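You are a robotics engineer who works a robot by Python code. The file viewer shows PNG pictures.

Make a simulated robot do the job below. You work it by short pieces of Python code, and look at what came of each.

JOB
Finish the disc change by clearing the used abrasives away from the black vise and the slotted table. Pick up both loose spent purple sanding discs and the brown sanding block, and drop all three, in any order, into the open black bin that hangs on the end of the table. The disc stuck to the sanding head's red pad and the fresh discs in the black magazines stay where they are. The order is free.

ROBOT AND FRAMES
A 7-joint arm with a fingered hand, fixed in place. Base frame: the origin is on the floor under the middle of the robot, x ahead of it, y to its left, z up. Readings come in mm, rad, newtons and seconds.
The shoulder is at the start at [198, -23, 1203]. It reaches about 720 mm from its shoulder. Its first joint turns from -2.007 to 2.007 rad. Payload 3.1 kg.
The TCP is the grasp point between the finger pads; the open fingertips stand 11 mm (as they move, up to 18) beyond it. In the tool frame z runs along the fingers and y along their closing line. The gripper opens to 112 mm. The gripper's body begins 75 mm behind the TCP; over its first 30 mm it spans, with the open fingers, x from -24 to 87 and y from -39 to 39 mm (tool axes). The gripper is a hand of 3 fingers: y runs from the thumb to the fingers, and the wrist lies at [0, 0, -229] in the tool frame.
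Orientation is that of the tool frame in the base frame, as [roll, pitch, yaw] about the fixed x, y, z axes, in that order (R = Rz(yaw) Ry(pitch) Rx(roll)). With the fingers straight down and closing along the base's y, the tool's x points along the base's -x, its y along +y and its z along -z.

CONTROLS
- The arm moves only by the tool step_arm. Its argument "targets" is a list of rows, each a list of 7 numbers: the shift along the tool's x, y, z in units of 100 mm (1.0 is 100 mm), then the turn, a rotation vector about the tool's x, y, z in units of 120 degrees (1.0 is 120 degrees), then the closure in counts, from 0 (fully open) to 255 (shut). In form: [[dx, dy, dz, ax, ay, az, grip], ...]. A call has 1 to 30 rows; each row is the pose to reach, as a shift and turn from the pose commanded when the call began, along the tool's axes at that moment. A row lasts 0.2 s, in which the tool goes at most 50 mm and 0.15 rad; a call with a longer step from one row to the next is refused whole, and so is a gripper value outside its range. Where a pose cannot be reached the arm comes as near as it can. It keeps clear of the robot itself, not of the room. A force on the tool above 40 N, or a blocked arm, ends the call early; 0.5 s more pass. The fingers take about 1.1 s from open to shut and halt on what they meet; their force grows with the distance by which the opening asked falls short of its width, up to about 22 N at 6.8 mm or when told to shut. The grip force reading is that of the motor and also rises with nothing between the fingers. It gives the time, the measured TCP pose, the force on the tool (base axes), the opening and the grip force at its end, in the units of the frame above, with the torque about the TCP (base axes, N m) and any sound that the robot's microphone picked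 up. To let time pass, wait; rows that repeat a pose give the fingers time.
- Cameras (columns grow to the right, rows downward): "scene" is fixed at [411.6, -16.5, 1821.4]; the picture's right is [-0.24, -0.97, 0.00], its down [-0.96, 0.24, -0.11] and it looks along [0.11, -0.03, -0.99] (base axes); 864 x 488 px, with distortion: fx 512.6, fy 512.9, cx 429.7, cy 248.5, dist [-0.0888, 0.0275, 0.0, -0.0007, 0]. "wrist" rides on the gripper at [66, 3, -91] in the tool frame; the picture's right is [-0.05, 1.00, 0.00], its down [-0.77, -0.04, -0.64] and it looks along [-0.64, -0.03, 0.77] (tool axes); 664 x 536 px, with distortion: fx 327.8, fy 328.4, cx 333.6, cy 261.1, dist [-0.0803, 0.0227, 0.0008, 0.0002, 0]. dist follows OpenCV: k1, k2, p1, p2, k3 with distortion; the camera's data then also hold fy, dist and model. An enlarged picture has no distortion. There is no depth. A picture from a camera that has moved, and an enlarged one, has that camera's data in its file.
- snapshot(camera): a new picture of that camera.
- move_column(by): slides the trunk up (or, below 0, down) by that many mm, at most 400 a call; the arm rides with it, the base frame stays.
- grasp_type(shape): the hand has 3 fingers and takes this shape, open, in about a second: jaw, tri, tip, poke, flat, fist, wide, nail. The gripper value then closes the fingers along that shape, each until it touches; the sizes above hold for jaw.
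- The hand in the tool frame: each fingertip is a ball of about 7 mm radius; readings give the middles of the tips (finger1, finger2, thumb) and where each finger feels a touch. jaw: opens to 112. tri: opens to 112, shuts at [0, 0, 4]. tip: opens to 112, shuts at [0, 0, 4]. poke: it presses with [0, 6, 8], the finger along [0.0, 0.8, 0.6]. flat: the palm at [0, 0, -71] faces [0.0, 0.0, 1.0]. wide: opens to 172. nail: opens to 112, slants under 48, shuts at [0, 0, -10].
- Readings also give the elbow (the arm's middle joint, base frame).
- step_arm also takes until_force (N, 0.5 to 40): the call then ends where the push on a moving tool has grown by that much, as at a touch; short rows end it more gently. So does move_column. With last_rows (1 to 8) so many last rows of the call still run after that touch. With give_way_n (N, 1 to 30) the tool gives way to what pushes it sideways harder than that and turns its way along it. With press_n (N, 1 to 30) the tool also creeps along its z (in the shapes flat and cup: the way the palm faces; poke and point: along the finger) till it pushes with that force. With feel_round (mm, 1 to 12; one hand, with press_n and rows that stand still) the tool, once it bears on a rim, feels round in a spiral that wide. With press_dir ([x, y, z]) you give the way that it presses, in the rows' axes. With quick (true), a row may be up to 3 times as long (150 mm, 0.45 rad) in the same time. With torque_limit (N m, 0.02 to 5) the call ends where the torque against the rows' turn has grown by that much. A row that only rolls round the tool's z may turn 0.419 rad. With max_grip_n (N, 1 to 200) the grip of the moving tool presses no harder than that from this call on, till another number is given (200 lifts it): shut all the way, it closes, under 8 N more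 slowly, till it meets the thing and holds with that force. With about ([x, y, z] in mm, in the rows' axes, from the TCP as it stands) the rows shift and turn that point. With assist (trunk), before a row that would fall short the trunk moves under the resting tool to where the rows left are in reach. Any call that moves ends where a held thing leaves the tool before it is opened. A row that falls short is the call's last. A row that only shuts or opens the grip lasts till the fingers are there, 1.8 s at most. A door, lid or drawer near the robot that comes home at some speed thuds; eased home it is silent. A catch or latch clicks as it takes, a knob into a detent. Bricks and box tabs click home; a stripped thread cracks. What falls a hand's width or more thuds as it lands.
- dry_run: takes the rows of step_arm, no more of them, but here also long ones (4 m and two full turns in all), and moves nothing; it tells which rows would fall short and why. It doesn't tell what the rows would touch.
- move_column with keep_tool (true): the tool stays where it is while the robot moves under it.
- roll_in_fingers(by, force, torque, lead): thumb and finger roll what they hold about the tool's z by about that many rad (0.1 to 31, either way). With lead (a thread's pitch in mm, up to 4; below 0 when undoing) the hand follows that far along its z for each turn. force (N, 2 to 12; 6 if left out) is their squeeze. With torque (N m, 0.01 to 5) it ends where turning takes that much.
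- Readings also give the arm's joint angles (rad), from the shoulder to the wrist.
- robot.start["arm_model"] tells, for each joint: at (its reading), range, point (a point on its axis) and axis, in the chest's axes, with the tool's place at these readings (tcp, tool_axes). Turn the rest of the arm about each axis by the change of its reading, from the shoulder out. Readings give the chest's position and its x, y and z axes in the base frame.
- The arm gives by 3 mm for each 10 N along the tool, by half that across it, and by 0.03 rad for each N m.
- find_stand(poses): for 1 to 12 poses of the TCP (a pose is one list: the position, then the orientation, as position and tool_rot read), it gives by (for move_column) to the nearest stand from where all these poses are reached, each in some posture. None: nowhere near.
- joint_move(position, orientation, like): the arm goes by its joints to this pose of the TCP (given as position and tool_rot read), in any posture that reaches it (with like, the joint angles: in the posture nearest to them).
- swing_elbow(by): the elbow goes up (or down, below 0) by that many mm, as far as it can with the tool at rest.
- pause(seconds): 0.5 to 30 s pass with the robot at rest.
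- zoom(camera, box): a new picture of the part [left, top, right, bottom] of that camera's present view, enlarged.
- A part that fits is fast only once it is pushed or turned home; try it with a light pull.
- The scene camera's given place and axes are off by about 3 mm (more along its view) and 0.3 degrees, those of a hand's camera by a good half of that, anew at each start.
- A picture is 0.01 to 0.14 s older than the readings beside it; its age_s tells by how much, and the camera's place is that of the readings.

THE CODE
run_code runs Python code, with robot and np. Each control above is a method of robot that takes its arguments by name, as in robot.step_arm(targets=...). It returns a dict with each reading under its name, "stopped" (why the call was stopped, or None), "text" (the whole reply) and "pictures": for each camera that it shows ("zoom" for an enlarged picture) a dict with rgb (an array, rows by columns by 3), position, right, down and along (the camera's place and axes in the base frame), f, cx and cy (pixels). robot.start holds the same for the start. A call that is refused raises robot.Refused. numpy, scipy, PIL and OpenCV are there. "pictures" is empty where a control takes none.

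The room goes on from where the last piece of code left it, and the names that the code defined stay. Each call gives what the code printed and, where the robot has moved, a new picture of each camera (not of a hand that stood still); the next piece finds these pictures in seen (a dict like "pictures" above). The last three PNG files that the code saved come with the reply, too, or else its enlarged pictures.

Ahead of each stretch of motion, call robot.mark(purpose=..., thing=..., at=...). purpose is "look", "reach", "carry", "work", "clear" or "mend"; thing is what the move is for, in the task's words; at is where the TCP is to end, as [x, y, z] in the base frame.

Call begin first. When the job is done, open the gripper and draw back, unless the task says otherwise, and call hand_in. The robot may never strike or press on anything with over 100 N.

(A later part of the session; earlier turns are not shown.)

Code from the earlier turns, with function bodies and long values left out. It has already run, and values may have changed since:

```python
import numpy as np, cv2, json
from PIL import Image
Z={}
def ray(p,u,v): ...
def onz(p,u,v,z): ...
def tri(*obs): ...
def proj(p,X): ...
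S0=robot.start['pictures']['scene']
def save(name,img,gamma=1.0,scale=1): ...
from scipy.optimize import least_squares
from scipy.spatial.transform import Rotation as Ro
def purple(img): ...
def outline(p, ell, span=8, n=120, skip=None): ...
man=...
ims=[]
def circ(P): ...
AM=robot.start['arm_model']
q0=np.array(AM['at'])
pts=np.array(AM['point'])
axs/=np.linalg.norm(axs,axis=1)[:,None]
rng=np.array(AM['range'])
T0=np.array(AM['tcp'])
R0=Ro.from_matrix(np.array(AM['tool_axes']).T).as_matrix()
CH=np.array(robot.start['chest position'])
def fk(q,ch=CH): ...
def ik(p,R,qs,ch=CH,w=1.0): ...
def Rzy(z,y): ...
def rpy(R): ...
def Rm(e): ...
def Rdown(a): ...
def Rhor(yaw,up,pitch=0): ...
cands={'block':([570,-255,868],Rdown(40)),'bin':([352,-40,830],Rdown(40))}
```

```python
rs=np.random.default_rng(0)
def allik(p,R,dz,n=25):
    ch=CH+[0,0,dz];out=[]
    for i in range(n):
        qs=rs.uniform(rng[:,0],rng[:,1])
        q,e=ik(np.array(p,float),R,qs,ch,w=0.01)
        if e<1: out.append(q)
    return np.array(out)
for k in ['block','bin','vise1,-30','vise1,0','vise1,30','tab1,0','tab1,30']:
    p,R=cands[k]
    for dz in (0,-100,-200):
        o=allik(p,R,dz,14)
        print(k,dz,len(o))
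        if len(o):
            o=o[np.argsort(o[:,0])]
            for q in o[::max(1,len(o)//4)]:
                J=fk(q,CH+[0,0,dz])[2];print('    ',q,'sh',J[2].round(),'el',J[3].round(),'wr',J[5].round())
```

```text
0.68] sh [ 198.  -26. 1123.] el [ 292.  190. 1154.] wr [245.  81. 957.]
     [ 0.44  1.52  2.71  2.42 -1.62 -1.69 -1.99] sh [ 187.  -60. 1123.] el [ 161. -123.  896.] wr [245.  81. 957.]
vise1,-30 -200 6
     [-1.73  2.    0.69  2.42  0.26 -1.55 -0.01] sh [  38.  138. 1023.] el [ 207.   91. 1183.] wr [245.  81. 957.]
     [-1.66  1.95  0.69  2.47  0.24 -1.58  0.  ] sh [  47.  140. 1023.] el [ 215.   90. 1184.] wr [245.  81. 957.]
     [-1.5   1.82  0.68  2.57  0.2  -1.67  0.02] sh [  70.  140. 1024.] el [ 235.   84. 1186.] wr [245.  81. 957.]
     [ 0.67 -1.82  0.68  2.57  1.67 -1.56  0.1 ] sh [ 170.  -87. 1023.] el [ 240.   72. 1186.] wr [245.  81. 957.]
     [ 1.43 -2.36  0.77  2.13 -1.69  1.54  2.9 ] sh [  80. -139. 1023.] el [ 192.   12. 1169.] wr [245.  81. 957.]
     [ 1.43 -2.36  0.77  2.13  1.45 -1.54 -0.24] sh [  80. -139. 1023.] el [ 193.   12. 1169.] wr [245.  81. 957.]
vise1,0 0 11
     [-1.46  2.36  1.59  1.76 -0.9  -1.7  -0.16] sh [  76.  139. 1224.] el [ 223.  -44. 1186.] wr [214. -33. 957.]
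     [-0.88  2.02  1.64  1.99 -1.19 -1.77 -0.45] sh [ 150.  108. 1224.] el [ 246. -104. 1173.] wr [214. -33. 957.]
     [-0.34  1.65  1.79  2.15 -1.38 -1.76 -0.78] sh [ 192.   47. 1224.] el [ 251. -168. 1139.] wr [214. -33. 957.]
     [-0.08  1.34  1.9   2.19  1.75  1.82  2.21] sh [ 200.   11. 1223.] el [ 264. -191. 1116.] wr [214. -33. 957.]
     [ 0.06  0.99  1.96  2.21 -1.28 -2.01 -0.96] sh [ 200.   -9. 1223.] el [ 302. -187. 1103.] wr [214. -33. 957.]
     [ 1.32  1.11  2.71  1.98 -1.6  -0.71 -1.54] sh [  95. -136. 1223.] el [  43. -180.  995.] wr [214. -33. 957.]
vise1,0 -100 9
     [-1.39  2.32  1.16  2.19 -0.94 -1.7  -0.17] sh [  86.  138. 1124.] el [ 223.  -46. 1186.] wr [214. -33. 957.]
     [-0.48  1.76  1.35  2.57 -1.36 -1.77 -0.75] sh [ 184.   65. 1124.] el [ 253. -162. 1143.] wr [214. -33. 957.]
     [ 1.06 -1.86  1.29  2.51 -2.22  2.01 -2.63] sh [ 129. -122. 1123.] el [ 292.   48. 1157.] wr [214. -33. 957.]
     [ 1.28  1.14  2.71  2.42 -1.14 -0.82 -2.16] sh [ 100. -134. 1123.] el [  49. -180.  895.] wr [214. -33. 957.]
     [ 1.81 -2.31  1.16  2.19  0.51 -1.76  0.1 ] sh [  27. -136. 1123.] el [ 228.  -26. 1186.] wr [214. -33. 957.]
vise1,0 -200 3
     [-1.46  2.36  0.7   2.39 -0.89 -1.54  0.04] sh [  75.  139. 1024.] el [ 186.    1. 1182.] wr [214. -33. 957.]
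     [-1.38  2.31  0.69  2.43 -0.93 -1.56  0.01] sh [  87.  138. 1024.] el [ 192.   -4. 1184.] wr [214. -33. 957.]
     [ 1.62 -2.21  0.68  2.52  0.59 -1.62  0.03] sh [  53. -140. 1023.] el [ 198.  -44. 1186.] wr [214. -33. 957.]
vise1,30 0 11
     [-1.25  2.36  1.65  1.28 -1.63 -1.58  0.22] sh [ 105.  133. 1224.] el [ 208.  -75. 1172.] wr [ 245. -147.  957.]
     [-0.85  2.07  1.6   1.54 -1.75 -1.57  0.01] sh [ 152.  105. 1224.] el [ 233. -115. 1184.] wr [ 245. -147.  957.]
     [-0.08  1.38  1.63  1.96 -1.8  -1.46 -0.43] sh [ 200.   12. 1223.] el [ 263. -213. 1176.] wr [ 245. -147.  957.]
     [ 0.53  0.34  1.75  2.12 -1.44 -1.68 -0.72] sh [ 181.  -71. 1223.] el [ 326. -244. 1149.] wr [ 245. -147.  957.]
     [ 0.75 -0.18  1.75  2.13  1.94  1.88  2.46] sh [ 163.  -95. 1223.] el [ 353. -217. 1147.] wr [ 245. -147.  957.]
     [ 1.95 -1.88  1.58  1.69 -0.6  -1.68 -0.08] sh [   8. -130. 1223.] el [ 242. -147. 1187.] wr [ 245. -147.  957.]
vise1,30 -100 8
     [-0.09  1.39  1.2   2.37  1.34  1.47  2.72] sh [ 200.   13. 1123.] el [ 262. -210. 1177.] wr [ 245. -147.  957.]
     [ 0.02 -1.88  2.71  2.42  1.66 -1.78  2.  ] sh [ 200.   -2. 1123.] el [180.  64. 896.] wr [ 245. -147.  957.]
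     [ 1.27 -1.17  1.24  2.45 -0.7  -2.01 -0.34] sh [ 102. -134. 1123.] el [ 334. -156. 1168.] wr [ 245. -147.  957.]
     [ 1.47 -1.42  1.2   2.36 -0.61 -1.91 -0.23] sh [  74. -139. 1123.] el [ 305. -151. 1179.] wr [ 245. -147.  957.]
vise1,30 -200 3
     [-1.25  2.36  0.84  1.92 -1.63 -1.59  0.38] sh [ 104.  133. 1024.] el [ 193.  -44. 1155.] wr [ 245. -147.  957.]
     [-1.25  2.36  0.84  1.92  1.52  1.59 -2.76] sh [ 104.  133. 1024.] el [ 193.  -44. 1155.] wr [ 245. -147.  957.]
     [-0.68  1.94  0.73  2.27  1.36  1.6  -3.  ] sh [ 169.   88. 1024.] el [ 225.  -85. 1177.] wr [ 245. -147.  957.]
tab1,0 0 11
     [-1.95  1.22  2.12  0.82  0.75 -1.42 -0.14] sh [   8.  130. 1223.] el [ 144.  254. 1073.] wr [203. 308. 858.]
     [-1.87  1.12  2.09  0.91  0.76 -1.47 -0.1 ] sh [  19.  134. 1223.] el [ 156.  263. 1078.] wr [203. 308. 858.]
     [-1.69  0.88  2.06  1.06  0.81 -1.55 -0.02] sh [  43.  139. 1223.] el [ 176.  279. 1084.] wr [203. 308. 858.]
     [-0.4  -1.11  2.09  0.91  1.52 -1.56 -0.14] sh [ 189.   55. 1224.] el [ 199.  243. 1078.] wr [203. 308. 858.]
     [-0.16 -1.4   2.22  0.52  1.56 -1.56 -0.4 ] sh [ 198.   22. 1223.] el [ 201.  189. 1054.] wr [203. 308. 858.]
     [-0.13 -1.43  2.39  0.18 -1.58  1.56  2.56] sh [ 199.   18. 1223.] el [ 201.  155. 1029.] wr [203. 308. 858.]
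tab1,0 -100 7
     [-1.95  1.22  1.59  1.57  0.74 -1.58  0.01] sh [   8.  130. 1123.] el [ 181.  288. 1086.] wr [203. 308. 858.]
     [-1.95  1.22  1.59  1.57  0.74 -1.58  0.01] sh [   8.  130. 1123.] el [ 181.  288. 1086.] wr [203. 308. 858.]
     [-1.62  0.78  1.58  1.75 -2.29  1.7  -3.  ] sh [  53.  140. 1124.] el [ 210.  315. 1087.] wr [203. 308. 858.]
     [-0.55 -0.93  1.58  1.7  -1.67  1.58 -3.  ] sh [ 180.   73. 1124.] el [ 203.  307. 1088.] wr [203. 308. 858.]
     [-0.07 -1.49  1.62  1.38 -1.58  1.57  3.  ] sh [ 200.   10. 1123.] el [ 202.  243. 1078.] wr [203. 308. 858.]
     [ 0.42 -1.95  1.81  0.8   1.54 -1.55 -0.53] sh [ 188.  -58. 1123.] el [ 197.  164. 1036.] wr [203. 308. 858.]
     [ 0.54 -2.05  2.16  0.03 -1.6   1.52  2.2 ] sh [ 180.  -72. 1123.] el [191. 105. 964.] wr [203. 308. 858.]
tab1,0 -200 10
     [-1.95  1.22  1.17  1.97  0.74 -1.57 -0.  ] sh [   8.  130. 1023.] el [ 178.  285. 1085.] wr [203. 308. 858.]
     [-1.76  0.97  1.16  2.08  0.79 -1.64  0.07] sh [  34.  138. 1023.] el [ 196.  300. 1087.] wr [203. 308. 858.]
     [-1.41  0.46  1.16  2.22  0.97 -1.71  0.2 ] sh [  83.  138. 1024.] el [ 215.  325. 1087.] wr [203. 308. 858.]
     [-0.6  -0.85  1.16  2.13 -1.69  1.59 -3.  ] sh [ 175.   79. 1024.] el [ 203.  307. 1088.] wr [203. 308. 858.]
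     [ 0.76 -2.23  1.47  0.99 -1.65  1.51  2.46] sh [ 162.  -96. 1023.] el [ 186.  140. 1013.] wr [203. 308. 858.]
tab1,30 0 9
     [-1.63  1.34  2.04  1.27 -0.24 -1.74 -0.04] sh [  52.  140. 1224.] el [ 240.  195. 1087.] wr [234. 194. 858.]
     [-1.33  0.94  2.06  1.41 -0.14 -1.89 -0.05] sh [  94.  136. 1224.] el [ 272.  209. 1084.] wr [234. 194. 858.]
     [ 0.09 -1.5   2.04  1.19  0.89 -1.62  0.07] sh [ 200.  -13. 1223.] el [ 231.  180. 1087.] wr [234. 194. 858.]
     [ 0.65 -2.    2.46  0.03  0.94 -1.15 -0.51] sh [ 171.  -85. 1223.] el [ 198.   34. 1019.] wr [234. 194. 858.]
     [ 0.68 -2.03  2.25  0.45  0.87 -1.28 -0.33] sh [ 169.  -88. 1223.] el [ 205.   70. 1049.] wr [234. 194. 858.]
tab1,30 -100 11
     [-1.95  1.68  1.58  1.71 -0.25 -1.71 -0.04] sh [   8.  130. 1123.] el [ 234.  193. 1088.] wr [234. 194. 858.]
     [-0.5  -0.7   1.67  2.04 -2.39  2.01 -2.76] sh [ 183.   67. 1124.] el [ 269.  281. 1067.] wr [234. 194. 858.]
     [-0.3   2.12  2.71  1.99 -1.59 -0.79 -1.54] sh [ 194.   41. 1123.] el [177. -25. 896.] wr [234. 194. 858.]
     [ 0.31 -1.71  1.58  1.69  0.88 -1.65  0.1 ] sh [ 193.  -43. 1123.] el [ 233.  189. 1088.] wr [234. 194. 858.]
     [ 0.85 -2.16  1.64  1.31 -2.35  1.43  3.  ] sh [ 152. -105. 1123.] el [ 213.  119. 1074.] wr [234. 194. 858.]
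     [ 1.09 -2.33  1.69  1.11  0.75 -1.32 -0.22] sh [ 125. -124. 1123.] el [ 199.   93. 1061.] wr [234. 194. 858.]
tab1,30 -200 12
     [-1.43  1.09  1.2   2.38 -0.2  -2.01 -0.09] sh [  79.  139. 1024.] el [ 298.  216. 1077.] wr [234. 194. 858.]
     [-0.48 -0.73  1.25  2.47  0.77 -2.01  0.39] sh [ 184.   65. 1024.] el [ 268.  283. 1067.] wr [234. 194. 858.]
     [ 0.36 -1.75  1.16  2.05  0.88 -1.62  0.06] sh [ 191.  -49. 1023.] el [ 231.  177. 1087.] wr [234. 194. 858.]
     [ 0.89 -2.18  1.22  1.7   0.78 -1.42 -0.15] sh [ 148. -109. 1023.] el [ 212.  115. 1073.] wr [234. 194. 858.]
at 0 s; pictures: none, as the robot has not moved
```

```python
from scipy.spatial.transform import Slerp
CMD=[np.array(robot.start['position'],float),Rm(robot.start['tool_rot'])]
def row(p,R,g,base=None):
    p0,Rb=base if base is not None else CMD
    return list(Rb.T@(np.array(p,float)-p0)/100)+list(Ro.from_matrix(Rb.T@R).as_rotvec()/np.radians(120))+[float(g)]
def dry(wps,dz=0):
    r=robot.dry_run(targets=[row(np.array(p,float)-[0,0,dz],R,0) for p,R in wps]); return r
for dz in (-100,-150,-200):
  for yaw in (0,20):
    c,s=np.cos(np.radians(yaw)),np.sin(np.radians(yaw))
    w=[([432-50*c,308-50*s,858],Rhor(yaw,-1)),([432,308,858],Rhor(yaw,-1)),([400,300,900],Rhor(yaw,-1)),([320,150,1030],Rhor(0,-1,45)),([345,-40,1030],Rhor(0,-1,80)),([345,-40,900],Rhor(0,-1,80)),([345,-40,960],Rhor(0,-1,80)),
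       ([400,-8,957],Rhor(-30,-1)),([443,-33,957],Rhor(-30,-1))]
    r=dry(w,dz);print(dz,yaw,r['text'][:900]);print()
print(r.keys())
```

```text
-100 0 would fall short: row 8 (row 8: the arm would meet the robot's body; short by 13.0 mm and 0.314 rad; another posture of the arm reaches the last pose; with assist the robot looks for a place from which the rows are in reach)
fingertips at the last pose, as now bent (base frame): [[441.0, -45.0, 996.0], [451.0, -27.0, 996.0], [445.0, -36.0, 1121.0]]

-100 20 would fall short: row 4, 5, 6, 7, 8, 9 (row 4: the arm would meet the robot's body; short by 195.0 mm and 0.855 rad; another posture of the arm reaches the last pose; with assist the robot looks for a place from which the rows are in reach)
fingertips at the last pose, as now bent (base frame): [[441.0, -45.0, 996.0], [451.0, -27.0, 996.0], [445.0, -36.0, 1121.0]]

-150 0 every row is in reach
fingertips at the last pose, as now bent (base frame): [[441.0, -45.0, 1046.0], [451.0, -27.0, 1046.0], [445.0, -36.0, 1171.0]]

-150 20 would fall short: row 4, 5, 6, 7, 8, 9 (row 4: the arm would meet the robot's body; short by 197.0 mm and 0.855 rad; another posture of the arm reaches the last pose; with assist the robot looks for a place from which the rows are in reach)
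fingertips at the last pose, as now bent (base frame): [[441.0, -45.0, 1046.0], [451.0, -27.0, 1046.0], [445.0, -36.0, 1171.0]]

-200 0 every row is in reach
fingertips at the last pose, as now bent (base frame): [[441.0, -45.0, 1096.0], [451.0, -28.0, 1096.0], [445.0, -36.0, 1221.0]]

-200 20 would fall short: row 1 (row 1: the arm would meet the robot's body; short by 7.0 mm and 0.087 rad; another posture of the arm reaches the last pose; with assist the robot looks for a place from which the rows are in reach)
fingertips at the last pose, as now bent (base frame): [[441.0, -45.0, 1096.0], [451.0, -28.0, 1096.0], [445.0, -36.0, 1221.0]]

dict_keys(['stopped', 'text', 'would fall short', 'fingertips at the last pose, as now bent (base frame)', 'pictures'])
at 0 s; pictures: scene, wrist
```

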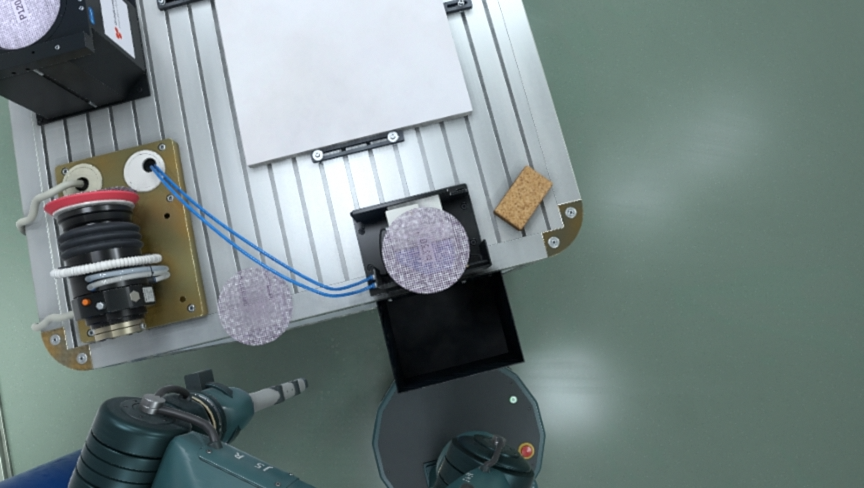

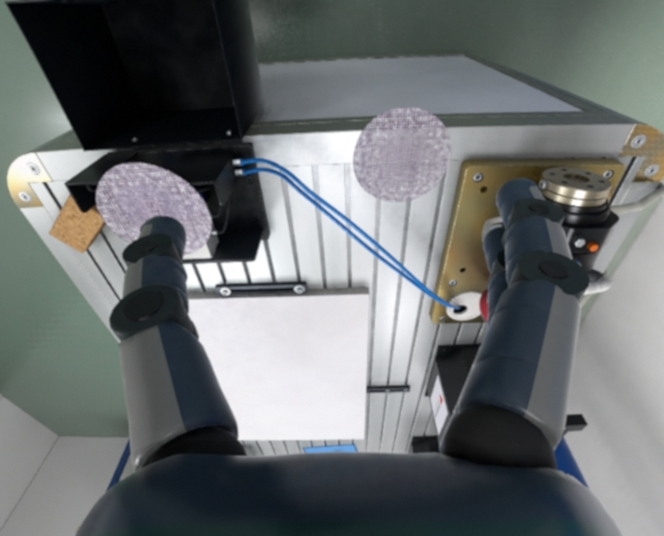

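```python
z=robot.zoom(camera='scene',box=[0,290,360,488])['pictures']['zoom']
print(proj(S0,[[161,308,858],[161,308,700],[161,308,0],[245,81,957]]))
for zz in (0,400,800): print(zz,onz(S0,30,475,zz).round())
def short(r): return r['text'].split('\n')[0][:170]
for dz in (-140,-170,-200,-230):
  for vy in (-20,-30,-40):
    c,s=np.cos(np.radians(vy)),np.sin(np.radians(vy))
    w=[([385,308,858],Rhor(0,-1)),([432,308,858],Rhor(0,-1)),([400,305,885],Rhor(0,-1)),([325,200,1000],Rhor(-15,-1,35)),([325,60,1020],Rhor(-20,-1,60)),([335,-30,1000],Rhor(-20,-1,75)),([335,-30,930],Rhor(-20,-1,75)),([350,0,960],Rhor(vy,-1,40)),
       ([443-45*c,-33-45*s,957],Rhor(vy,-1)),([443,-33,957],Rhor(vy,-1)),([430,-26,990],Rhor(vy,-1)),([340,0,1040],Rhor(vy,-1,35)),([335,-30,1000],Rhor(-20,-1,75)),([335,-30,930],Rhor(-20,-1,75)),([400,-100,1040],Rdown(120)),([565,-238,960],Rdown(42)),([565,-238,868],Rdown(42))]
    r=dry(w,dz);print(dz,vy,short(r))
```

```text
[[291.52 479.07]
 [311.05 454.53]
 [356.88 396.79]
 [396.76 416.92]]
0 [ 156. 1530.    0.]
400 [ 212. 1190.  400.]
800 [268. 851. 800.]
-140 -20 would fall short: row 9, 10, 12, 13 (row 9: joint 2, 4 at its end (1 is at the shoulder); short by 53.0 mm and 0.733 rad; another posture of the arm reaches the last pose
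-140 -30 every row is in reach
-140 -40 every row is in reach
-170 -20 would fall short: row 9, 12 (row 9: joint 2, 4 at its end (1 is at the shoulder); short by 48.0 mm and 0.681 rad; another posture of the arm reaches the last pose; with a
-170 -30 every row is in reach
-170 -40 every row is in reach
-200 -20 would fall short: row 9, 12 (row 9: joint 2, 4 at its end (1 is at the shoulder); short by 39.0 mm and 0.559 rad; another posture of the arm reaches the last pose; with a
-200 -30 every row is in reach
-200 -40 every row is in reach
-230 -20 would fall short: row 9, 12 (row 9: joint 2, 4 at its end (1 is at the shoulder); short by 33.0 mm and 0.489 rad; another posture of the arm reaches the last pose; with a
-230 -30 every row is in reach
-230 -40 every row is in reach
at 0 s; pictures: scene, wrist, 030_zoom.png
```

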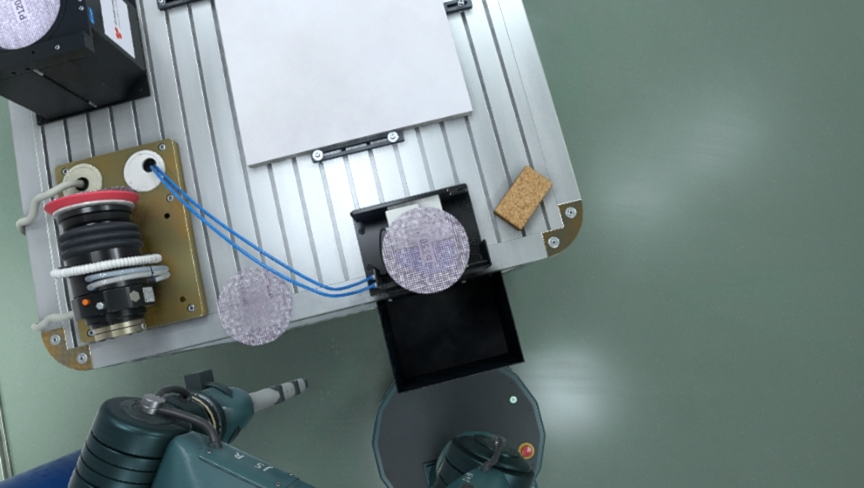

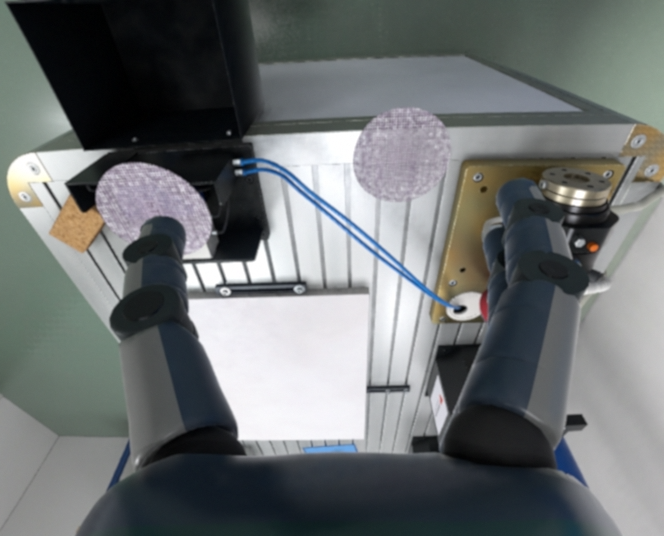

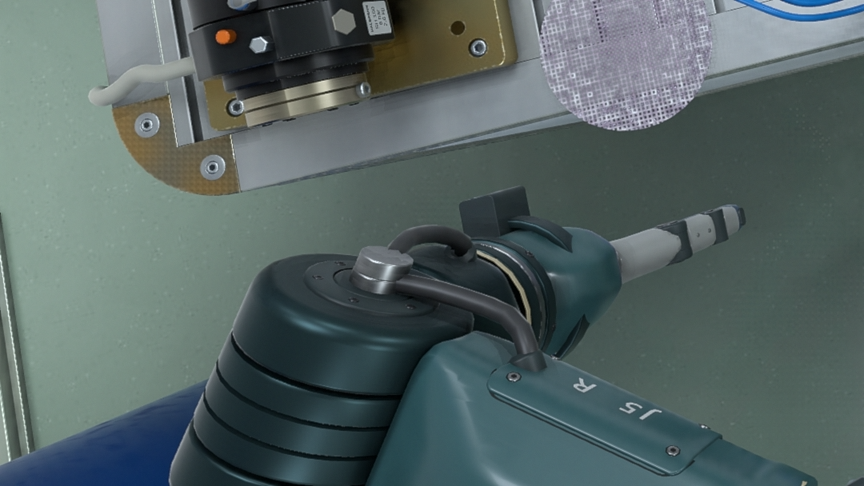

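```python
robot.mark(purpose='reach',thing='spent purple sanding disc on the table',at=[432,308,858])
r=robot.move_column(by=-170);print(r['text'])
W1=robot.snapshot(camera='wrist')['pictures']['wrist']
Z['w4']=robot.zoom(camera='wrist',box=[340,110,580,300])['pictures']['zoom']
Z['w5']=robot.zoom(camera='wrist',box=[0,150,280,390])['pictures']['zoom']
```

```text
clock: 2.6
position: [364.3, 216.0, 1062.9]
tool_rot: [-3.138, 0.0, 3.139]
contact_force: [0.0, -0.9, -0.7]
ft_torque: [0.0, 0.0, -0.01]
finger_gap: 112.3
gripper_force: 0.1
shape: jaw
fingertips: [[10.0, 62.0, 4.9], [-10.1, 61.2, 5.1], [0.0, -63.4, 4.2]]
joint angles: [0.171, -1.136, 0.112, 1.566, 0.0, 1.463, -0.604]
elbow: [232.9, 25.9, 1284.6]
trunk travel left (down, up): [-630.0, 360.0]
chest position: [-0.3, 1.9, 1052.6]
chest axes: [[1.0, 0.0, -0.0011], [0.0, 1.0, -0.0016], [0.0011, 0.0016, 1.0]]
at 3 s; pictures: scene, wrist, 046_zoom.png, 047_zoom.png
```

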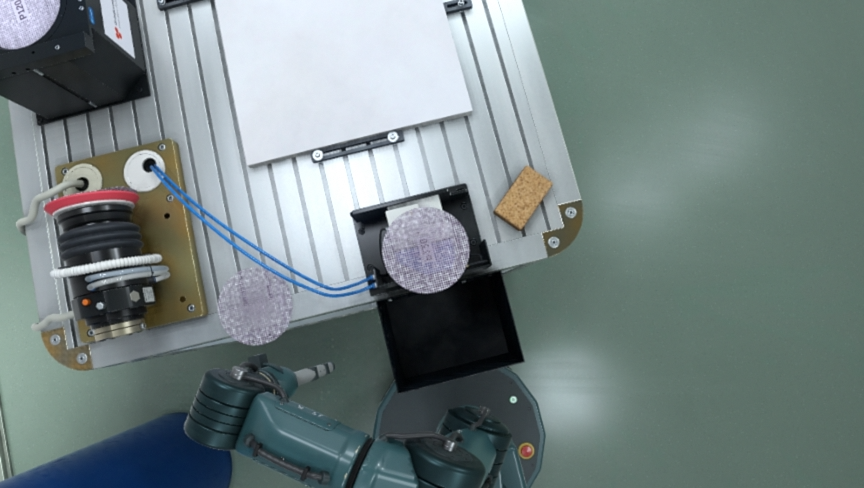

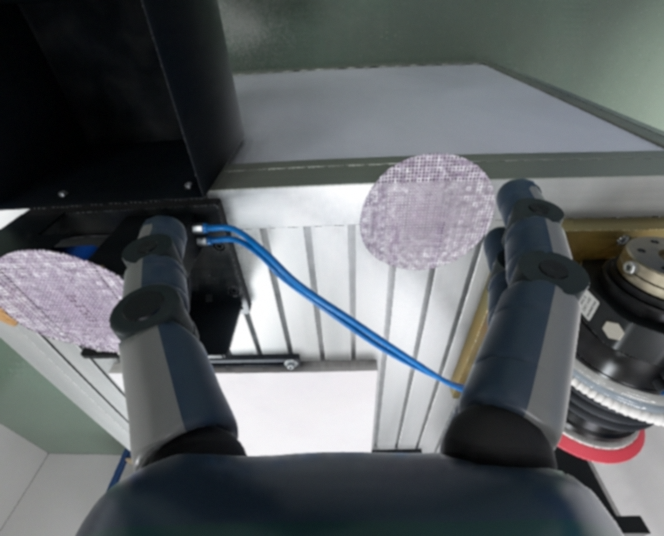

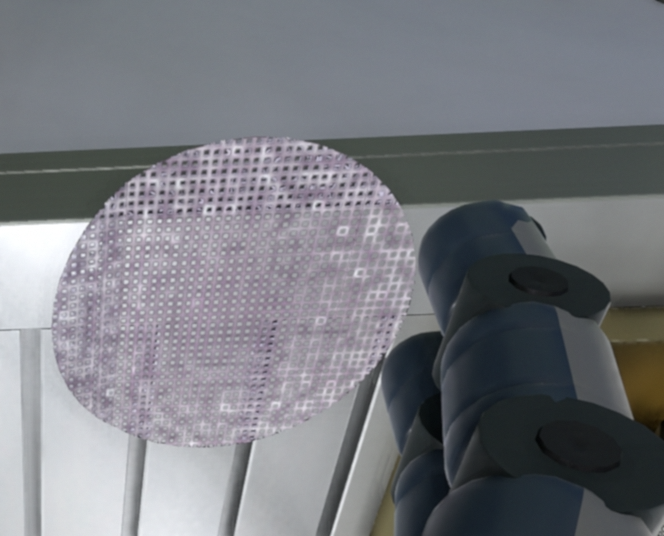

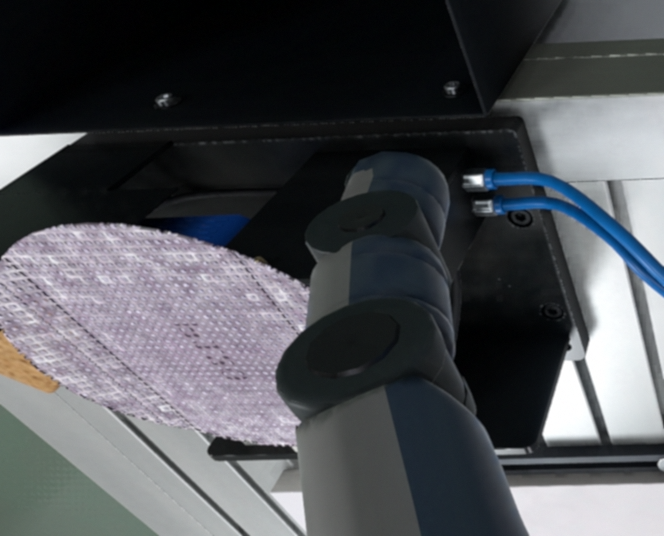

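```python
print('post near side',onz(S0,231,455,0).round())
print('feat1',tri((Z['w2'],421,215),(Z['w4'],342,231)))
print('feat2',tri((Z['w2'],442,262),(Z['w4'],360,272)))
print('feat3',tri((Z['w2'],286,190),(Z['w4'],208,210)))
print('feat4',tri((Z['w2'],316,421),(Z['w4'],226,407)))
print('slot',tri((Z['w2'],111,329),(Z['w4'],30,330)))
print('vise scr',tri((Z['w1'],566,229),(Z['w5'],520,217)),tri((Z['w1'],588,322),(Z['w5'],552,312)))
print('bin scr',tri((Z['w1'],516,114),(Z['w5'],452,89)),tri((Z['w1'],278,125),(Z['w5'],165,100)))
print('bin corner',tri((Z['w1'],546,130),(Z['w5'],485,114)))
man['w4']=[(52,320),(62,268),(95,212),(145,168),(200,144),(255,136),(310,143),(360,163),(398,203),(416,255),(408,312),(380,362),(330,405),(270,436),(200,447),(140,438),(92,412),(62,370)]
for z in (845,850,855,860):
    print(z,[circ(np.array([onz(Z[k],u,v,z) for u,v in man[k]])) for k in ('w2','w4')])
    print('  edge',onz(Z['w2'],100,208,z),onz(Z['w2'],600,182,z),onz(Z['w4'],40,222,z),onz(Z['w4'],600,196,z))
```

```text
post near side [ 66. 788.   0.]
feat1 (array([457.3, 350.8, 851.4]), [0.2, 0.2])
feat2 (array([476.2, 362. , 850.8]), [0.3, 0.3])
feat3 (array([444.9, 297.6, 853.8]), [0.1, 0.1])
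feat4 (array([544.7, 318.5, 848.2]), [0.0, 0.0])
slot (array([498.9, 230.3, 848.2]), [0.0, 0.0])
vise scr (array([511.8,  79.7, 859.6]), [0.0, 0.0]) (array([579.2,  81.6, 863.8]), [0.0, 0.0])
bin scr (array([443.2,  61.2, 845.6]), [0.2, 0.2]) (array([444.1, -87.2, 841.5]), [0.1, 0.1])
bin corner (array([446.6,  83.3, 866.7]), [0.2, 0.2])
845 [(array([495.6, 313.6]), np.float64(74.75), np.float64(0.55)), (array([496. , 314.1]), np.float64(75.2), np.float64(0.55))]
  edge [451.03 227.12 845.  ] [450.35 419.31 845.  ] [451.05 234.92 845.  ] [450.53 449.06 845.  ]
850 [(array([493.6, 312.6]), np.float64(73.97), np.float64(0.54)), (array([492.8, 312.6]), np.float64(73.98), np.float64(0.54))]
  edge [449.43 227.04 850.  ] [448.76 417.22 850.  ] [448.58 234.68 850.  ] [448.07 445.37 850.  ]
855 [(array([491.5, 311.6]), np.float64(73.18), np.float64(0.53)), (array([489.7, 311.1]), np.float64(72.77), np.float64(0.53))]
  edge [447.83 226.96 855.  ] [447.17 415.13 855.  ] [446.11 234.45 855.  ] [445.6  441.68 855.  ]
860 [(array([489.4, 310.7]), np.float64(72.4), np.float64(0.53)), (array([486.5, 309.5]), np.float64(71.55), np.float64(0.52))]
  edge [446.23 226.89 860.  ] [445.57 413.03 860.  ] [443.64 234.22 860.  ] [443.14 437.98 860.  ]
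at 3 s; pictures: none, as the robot has not moved
```

```python
from scipy.interpolate import CubicSpline, PchipInterpolator
from scipy.spatial.transform import RotationSpline
GRIP=[0.0]
def path(wps,vmax=40,wmax=0.13,nmin=3,g=None,gspan=(0,1),start=None):
    st=start if start is not None else CMD
    P=np.array([st[0]]+[np.array(p,float) for p,R in wps]);Rs=Ro.from_matrix(np.array([st[1]]+[R for p,R in wps]))
    d=[max(np.linalg.norm(P[i+1]-P[i])/vmax,(Rs[i].inv()*Rs[i+1]).magnitude()/wmax,1e-3) for i in range(len(wps))]
    s=np.r_[0,np.cumsum(d)]
    fp=PchipInterpolator(s,P) if len(P)>2 else (lambda t:P[0]+np.outer(t/s[-1],P[1]-P[0]))
    fr=RotationSpline(s,Rs) if len(P)>2 else Slerp(s,Rs)
    t=np.linspace(0,s[-1],600);PP=fp(t);RR=fr(np.clip(t,0,s[-1]))
    ds=np.maximum(np.linalg.norm(np.diff(PP,axis=0),axis=1)/vmax,(RR[:-1].inv()*RR[1:]).magnitude()/wmax)+1e-9
    L=np.r_[0,np.cumsum(ds)]
    n=max(nmin,int(np.ceil(L[-1]))+2)
    k=np.arange(n)+0.5;v=np.minimum(1,np.minimum(k,n-k)/2.0);u=np.cumsum(v)/v.sum()
    tt=np.clip(np.interp(u*L[-1],L,t),0,s[-1]);PP=fp(tt);RR=fr(tt).as_matrix()
    g0=GRIP[0];g1=g0 if g is None else g
    gs=g0+(g1-g0)*np.clip((np.arange(1,n+1)/n-gspan[0])/(gspan[1]-gspan[0]),0,1)
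    return [(PP[i],RR[i],gs[i]) for i in range(n)]
def rows(pl): return [row(p,R,g) for p,R,g in pl]
def go(pl,check=True,**kw):
    rw=rows(pl)
    if check:
        d=robot.dry_run(targets=rw)
        if 'every row is in reach' not in d['text']:
            print('NOT MOVED',d['text']);return None
    r=robot.step_arm(targets=rw,**kw)
    if r['stopped'] is None:
        CMD[0]=np.array(pl[-1][0],float);CMD[1]=pl[-1][1]
    else:
        CMD[0]=np.array(r['position'],float);CMD[1]=Rm(r['tool_rot'])
    GRIP[0]=pl[-1][2]
    print(r['text']);print('cmd',CMD[0],'rot err',np.degrees(Ro.from_matrix(Rm(r['tool_rot'])@CMD[1].T).as_rotvec()))
    return r
CMD[0]=np.array([364.1,215.6,1061.3]);CMD[1]=Rm(robot.start['tool_rot'])
Rt=Rhor(0,-1)
mid=Slerp([0,1],Ro.from_matrix(np.array([CMD[1],Rt])))(0.65).as_matrix()
pl=path([([368,285,910],mid),([392,312.5,851],Rt)],g=165,gspan=(0.1,0.8))
print(len(pl))
for p,R,g in pl[::3]: print(p,(p-229*R[:,2]).round(),(p+R@[87,0,-91]).round(),round(g))
r=go(pl)
```

```text
19
[ 364.1   217.43 1057.28] [ 360.  222. 1286.] [ 275.  218. 1147.] 0
[ 364.39  236.77 1014.91] [ 311.  280. 1234.] [ 260.  234. 1086.] 26
[365.25 256.18 972.54] [ 256.  326. 1162.] [ 250.  243. 1021.] 63
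[366.68 273.87 934.08] [ 206.  350. 1078.] [248. 243. 962.] 100
[369.44 289.88 899.47] [169. 352. 990.] [255. 238. 912.] 138
[381.31 304.05 869.04] [157. 334. 904.] [279. 231. 871.] 165
[392.  312.5 851. ] [163. 312. 851.] [301. 226. 851.] 165
clock: 7.5
position: [390.4, 312.4, 854.2]
tool_rot: [-1.569, 0.001, -1.575]
contact_force: [0.2, -0.4, 0.6]
ft_torque: [0.02, -0.02, 0.0]
finger_gap: 39.4
gripper_force: 0.1
shape: jaw
fingertips: [[10.5, 25.4, 4.8], [-9.8, 25.8, 4.8], [0.5, -27.1, 2.8]]
joint angles: [-0.284, -1.408, 1.314, 1.81, -1.445, 1.576, -0.012]
elbow: [168.5, 274.5, 1079.9]
joints allow a turn about the tool's z of: [3.665, -3.316]
trunk travel left (down, up): [-630.0, 360.0]
chest position: [0.8, 2.6, 1053.1]
chest axes: [[1.0, 0.0, -0.0005], [0.0, 1.0, -0.0029], [0.0005, 0.0029, 1.0]]
cmd [392.  312.5 851. ] rot err [ 0.06 -0.1  -0.24]
at 8 s; pictures: scene, wrist
```

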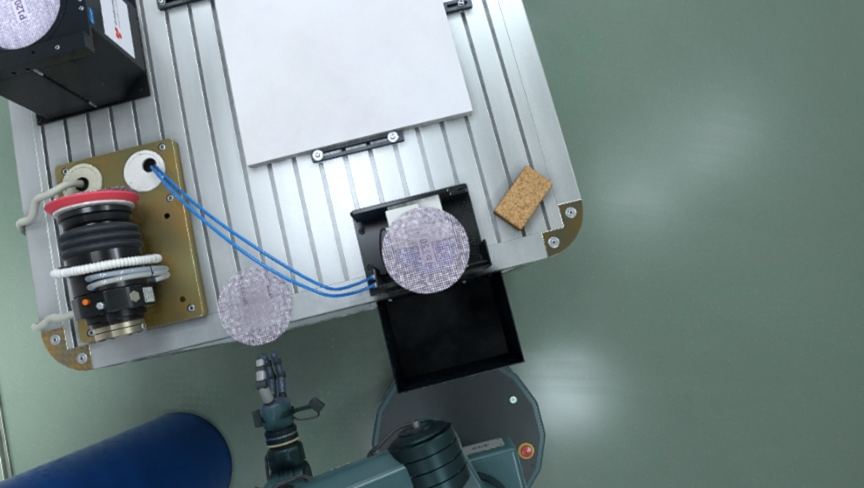

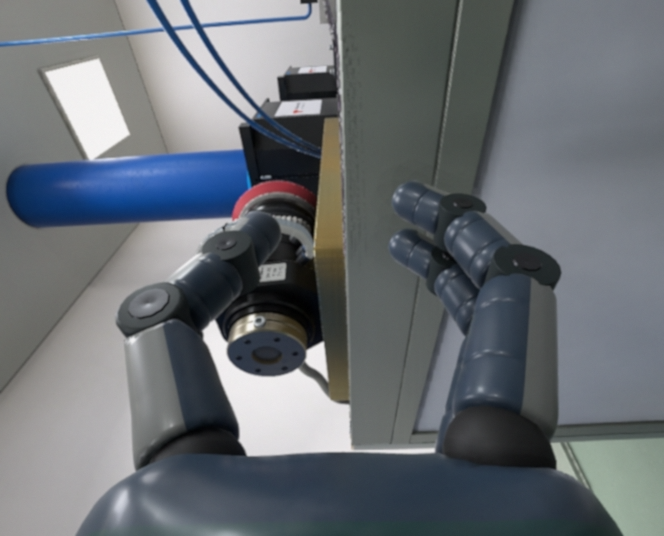

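```python
W2=seen['wrist'];print({k:v for k,v in W2.items() if k!='rgb'})
Z['w6']=robot.zoom(camera='wrist',box=[270,90,430,300])['pictures']['zoom']
p=Z['w6'];im=cv2.resize(p['rgb'],None,fx=2,fy=2,interpolation=cv2.INTER_CUBIC)
Image.fromarray(im).save('a.png')
for zz in (846,850,854): print(zz,proj(p,[[419.5,312.6,zz],[449,253,zz],[449,372,zz],[449,600,zz]])*2)
```

```text
{'position': array([300.4, 247.7, 850. ]), 'right': array([ 0.  ,  0.05, -1.  ]), 'down': array([-0.63,  0.77,  0.04]), 'along': array([0.77, 0.63, 0.03]), 'f': 327.8, 'cx': 333.6, 'cy': 261.1, 'fy': 328.4, 'dist': array([-0.08,  0.02,  0.  ,  0.  ,  0.  ]), 'model': 'radial', 'age_s': 0.037}
846 [[ 670.26  567.08]
 [ 641.95 -367.42]
 [ 666.99  894.87]
 [ 683.82 1742.94]]
850 [[ 621.11  569.19]
 [ 586.69 -364.02]
 [ 633.17  896.1 ]
 [ 664.41 1743.32]]
854 [[ 572.06  571.3 ]
 [ 531.56 -360.63]
 [ 599.39  897.33]
 [ 645.02 1743.7 ]]
at 8 s; pictures: a.png
```

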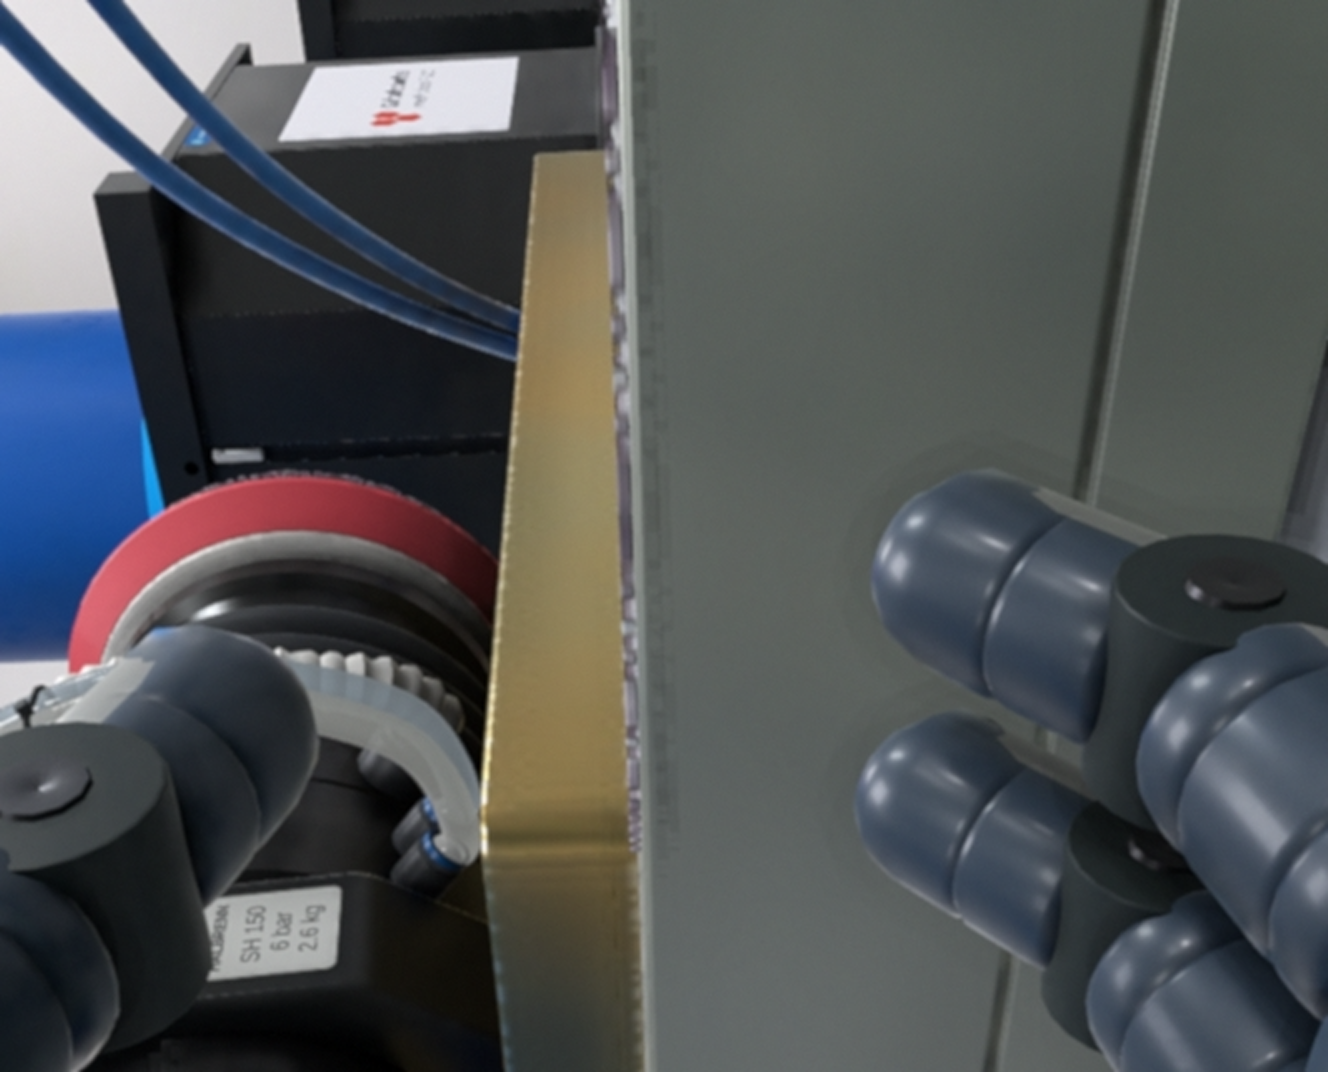

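```python
off=np.array(r['position'])-CMD[0];print('off',off)
tgt=np.array([433,312.5,849.8])
robot.mark(purpose='reach',thing='spent purple sanding disc on the table',at=tgt.tolist())
r=go(path([(tgt-off,Rt)],vmax=12),until_force=5)
if r['stopped'] is None and abs(r['position'][2]-tgt[2])<2.5:
    r=go([(CMD[0],CMD[1],255)],check=False)
```

```text
off [-1.6 -0.1  3.2]
clock: 9.8
position: [434.0, 312.6, 848.1]
tool_rot: [-1.57, 0.002, -1.568]
contact_force: [0.5, -0.8, 0.0]
ft_torque: [-0.01, -0.01, -0.02]
finger_gap: 39.4
gripper_force: 0.1
shape: jaw
fingertips: [[10.5, 25.4, 4.8], [-9.8, 25.8, 4.8], [0.5, -27.1, 2.8]]
joint angles: [-0.222, -1.321, 1.337, 1.772, -1.6, 1.573, -0.028]
elbow: [204.8, 265.3, 1075.4]
joints allow a turn about the tool's z of: [3.665, -3.142]
trunk travel left (down, up): [-630.0, 360.0]
chest position: [1.2, 2.5, 1053.1]
chest axes: [[1.0, 0.0, -0.0008], [0.0, 1.0, -0.0028], [0.0008, 0.0028, 1.0]]
cmd [434.6 312.6 846.6] rot err [ 0.11 -0.05  0.16]
clock: 11.7
position: [433.7, 312.7, 848.3]
tool_rot: [-1.57, 0.002, -1.568]
contact_force: [-0.3, -0.3, 0.9]
mean force: [0.09, -0.07, 0.13]
ft_torque: [0.02, -0.03, -0.02]
finger_gap: 0.0
gripper_force: 22.5
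shape: jaw
fingertips: [[9.6, 3.3, 3.4], [-9.1, 3.7, 3.9], [0.1, -5.2, 3.0]]
touch: [[9.0, 0.0, 4.1], [-9.6, -0.5, 4.0], [-0.4, -0.8, 3.1]]
joint angles: [-0.222, -1.323, 1.337, 1.772, -1.6, 1.573, -0.028]
elbow: [204.8, 265.3, 1075.4]
joints allow a turn about the tool's z of: [3.665, -3.142]
trunk travel left (down, up): [-630.0, 360.0]
chest position: [1.1, 2.5, 1053.1]
chest axes: [[1.0, 0.0, -0.0007], [0.0, 1.0, -0.0028], [0.0007, 0.0028, 1.0]]
cmd [434.6 312.6 846.6] rot err [ 0.11 -0.05  0.16]
at 12 s; pictures: scene, wrist
```

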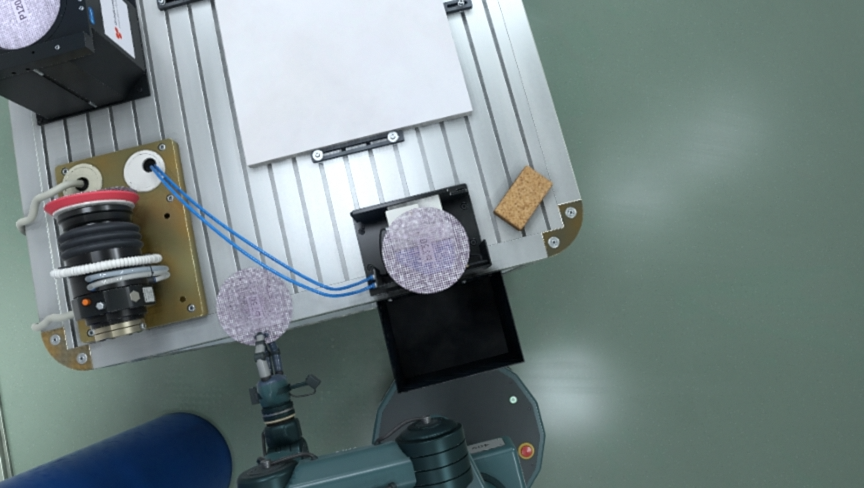

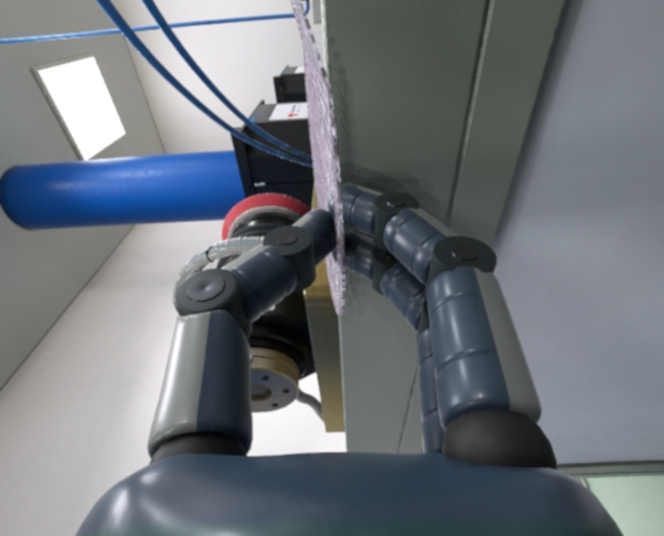

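```python
# scene-camera correction from points measured by the wrist camera
ctrl=[((Z['s2'],530,214),[498.9,230.3,849]),((Z['s1'],190,326),[511.8,79.7,860]),((Z['s3'],235,149),[443.2,61.2,843]),((Z['s3'],457,94),[444.1,-87.2,842]),((Z['s2'],375.9,265.3),[493.3,312.6,850])]
for (p,u,v),X in ctrl: print(np.array(X)-onz(p,u,v,X[2]))
man['w5']=[(0,262),(15,240),(45,227),(90,222),(140,227),(190,238),(240,255),(285,273),(305,285),(20,335),(60,388),(100,407),(150,424),(200,435),(250,443),(290,446)]
im=cv2.resize(Z['w5']['rgb'],None,fx=2,fy=2,interpolation=cv2.INTER_CUBIC)
for u,v in man['w5']: cv2.circle(im,(2*u,2*v),3,(255,0,0),-1)
im2=cv2.resize(Z['w1']['rgb'],None,fx=2,fy=2,interpolation=cv2.INTER_CUBIC)
for u,v in man['w1']: cv2.circle(im2,(2*u,2*v),3,(255,0,0),-1)
Image.fromarray(np.hstack([im[300:1000,:750],im2[250:950,300:1050]])).save('a.png')
```

```text
[ 4.72 -0.75  0.  ]
[5.81 4.45 0.  ]
[4.41 6.6  0.  ]
[5.53 3.42 0.  ]
[5.25 5.68 0.  ]
at 12 s; pictures: a.png
```

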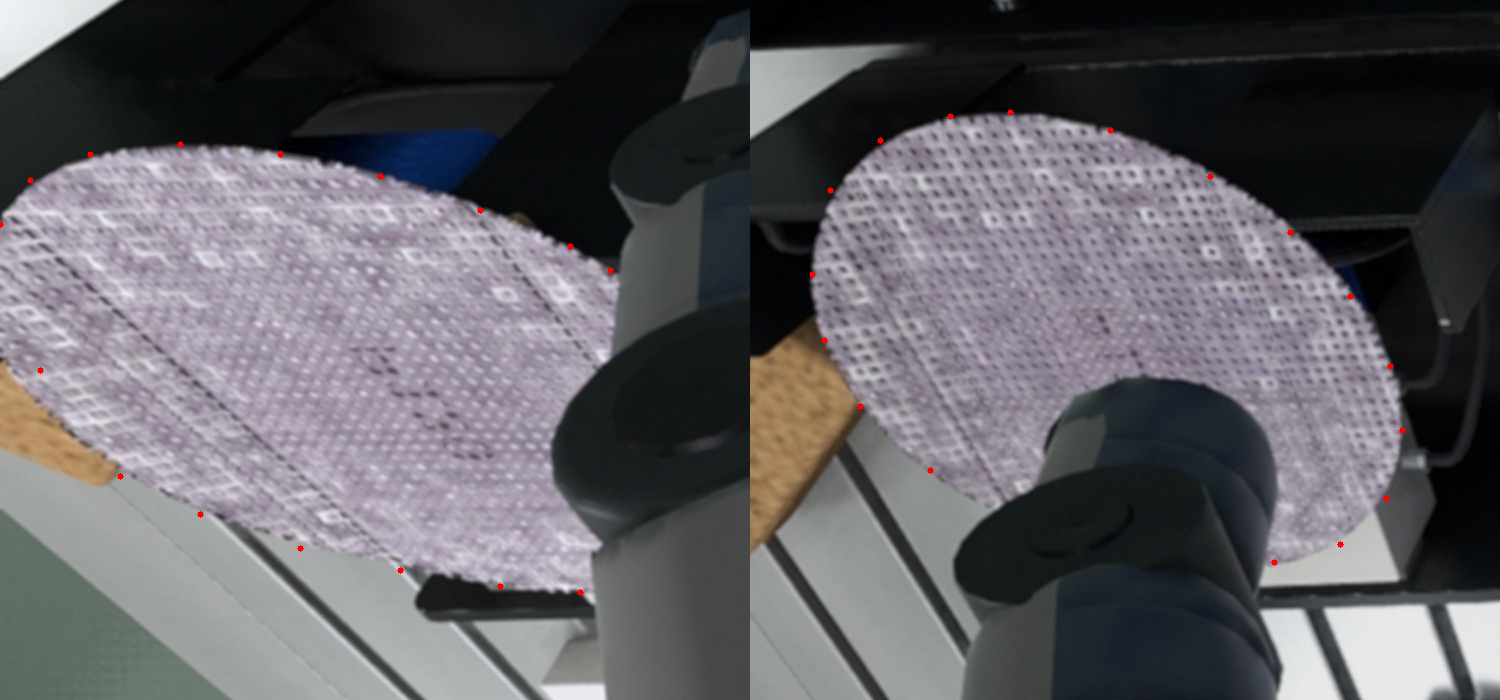

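```python
f5=lambda x,y:(Z['w5'],x/2,(y+300)/2); f1=lambda x,y:(Z['w1'],(x-450)/2,(y+250)/2)
for a,b in [((210,259),(992,220)),((505,293),(1210,251)),((330,516),(1022,484)),((415,257),(1147,214))]:
    print(tri(f5(*a),f1(*b)))
man['w5']=[(x/2,(y+300)/2) for x,y in [(2,215),(45,178),(100,154),(180,145),(280,153),(380,176),(480,208),(570,248),(610,272),(5,365),(60,422),(120,468),(205,508),(305,544),(405,570),(500,585),(580,594)]]
man['w1']=[((x-450)/2,(y+250)/2) for x,y in [(812,274),(830,195),(880,142),(950,117),(1010,112),(1110,129),(1210,175),(1288,233),(1347,298),(1387,367),(1400,430),(1385,495),(1335,540),(1275,561),(930,466),(862,404),(826,340)]]
def fitdisc(keys,x0,corr={}):
    def f(x):
        c=x[:3];n=np.array([x[3],x[4],1]);n/=np.linalg.norm(n);res=[]
        for k in keys:
            for u,v in man[k]:
                o,d=ray(Z[k],u,v);o=o+corr.get(k,0);X=o+d*((c-o)@n)/(d@n);res.append(np.linalg.norm(X-c)-x[5])
        return res
    s=least_squares(f,x0);return s.x,np.std(s.fun)
print(fitdisc(['w1','w5'],[508,-28,955,0,0,74]))
print(fitdisc(['w1','w5','s1'],[508,-28,955,0,0,74],{'s1':np.array([5,4.5,0])}))
boxes={'table':([449,-350,700],[1500,700,850]),'vise':([458,-135,850],[620,70,958]),'vdisc':([432,-105,950],[585,48,962]),'hose':([470,70,850],[720,420,945]),
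 'binN':([266,-161,660],[272,85,866]),'binF':([442,-161,660],[449,85,866]),'binL':([266,80,660],[449,86,866]),'binR':([266,-162,660],[449,-155,866]),'head':([490,430,850],[800,650,1100])}
def bd(P,b):
    lo,hi=map(np.array,b);return np.linalg.norm(np.maximum(np.maximum(lo-P,P-hi),0),axis=1).min()
th=np.linspace(0,2*np.pi,36)
def discpts(c=(0,-6,57),tilt=6):
    t=np.radians(tilt);return np.array(c)+74*np.c_[np.cos(th),-np.sin(th)*np.sin(t),np.sin(th)*np.cos(t)]
handpts=np.array([[x,y,z] for x in(-24,24) for y in(-45,0,45) for z in(-116,-75,-40)]+[[x,y,z] for x in(55,90) for y in(-25,25) for z in(-110,-75)]+[[45*np.cos(a),45*np.sin(a),z] for a in th[::4] for z in(-150,-190,-229,-270)])
def clear(pl,extra=None,skip=()):
    for i,(p,R,g) in enumerate(pl):
        s=f'{i} {p.round()}'
        for nm,pp in (('hand',handpts),('obj',extra)):
            if pp is None: continue
            P=p+pp@R.T;d={k:bd(P,b) for k,b in boxes.items() if k not in skip};k=min(d,key=d.get);s+=f'  {nm}:{k} {d[k]:.0f}'
        print(s)
pl=path([([395,310,868],Rt),([335,255,950],Rhor(-8,-1,18)),([328,110,1000],Rhor(-18,-1,48)),([335,-10,985],Rhor(-18,-1,72)),([340,-35,925],Rhor(-15,-1,78)),([341,-37,865],Rhor(-15,-1,78))])
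clear(pl,discpts());print(short(robot.dry_run(targets=rows(pl))))
```

```text
(array([462.1, -40.6, 958.7]), [0.2, 0.2])
(array([473.1,  11.8, 959.1]), [0.0, 0.0])
(array([546.9, -73.6, 953. ]), [0.2, 0.2])
(array([462.1,   0.3, 960. ]), [0.2, 0.2])
(array([507.78, -28.06, 956.94,   0.08,   0.02,  74.2 ]), np.float64(1.2046876933770905))
(array([508.02, -28.13, 956.79,   0.08,   0.02,  74.37]), np.float64(1.013378901256482))
0 [426. 312. 850.]  hand:table 63  obj:hose 0
1 [401. 311. 864.]  hand:table 88  obj:hose 0
2 [374. 303. 888.]  hand:table 116  obj:hose 0
3 [353. 287. 915.]  hand:binL 121  obj:hose 0
4 [339. 267. 939.]  hand:binL 122  obj:hose 2
5 [334. 247. 956.]  hand:binL 128  obj:hose 10
6 [332. 220. 971.]  hand:binL 135  obj:hose 17
7 [330. 187. 985.]  hand:binL 138  obj:hose 25
8 [328. 150. 995.]  hand:binL 134  obj:hose 34
9 [ 328.  115. 1000.]  hand:binL 135  obj:vise 39
10 [329.  81. 999.]  hand:vdisc 137  obj:binL 39
11 [330.  43. 996.]  hand:vdisc 118  obj:binL 39
12 [333.   8. 990.]  hand:vdisc 105  obj:binF 46
13 [336. -19. 975.]  hand:vdisc 86  obj:binF 52
14 [339. -33. 940.]  hand:vdisc 59  obj:binR 47
15 [341. -36. 903.]  hand:vdisc 51  obj:binR 43
16 [341. -37. 874.]  hand:binN 40  obj:binR 42
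17 [341. -37. 865.]  hand:binN 31  obj:binR 42
every row is in reach
at 12 s; pictures: scene, wrist
```

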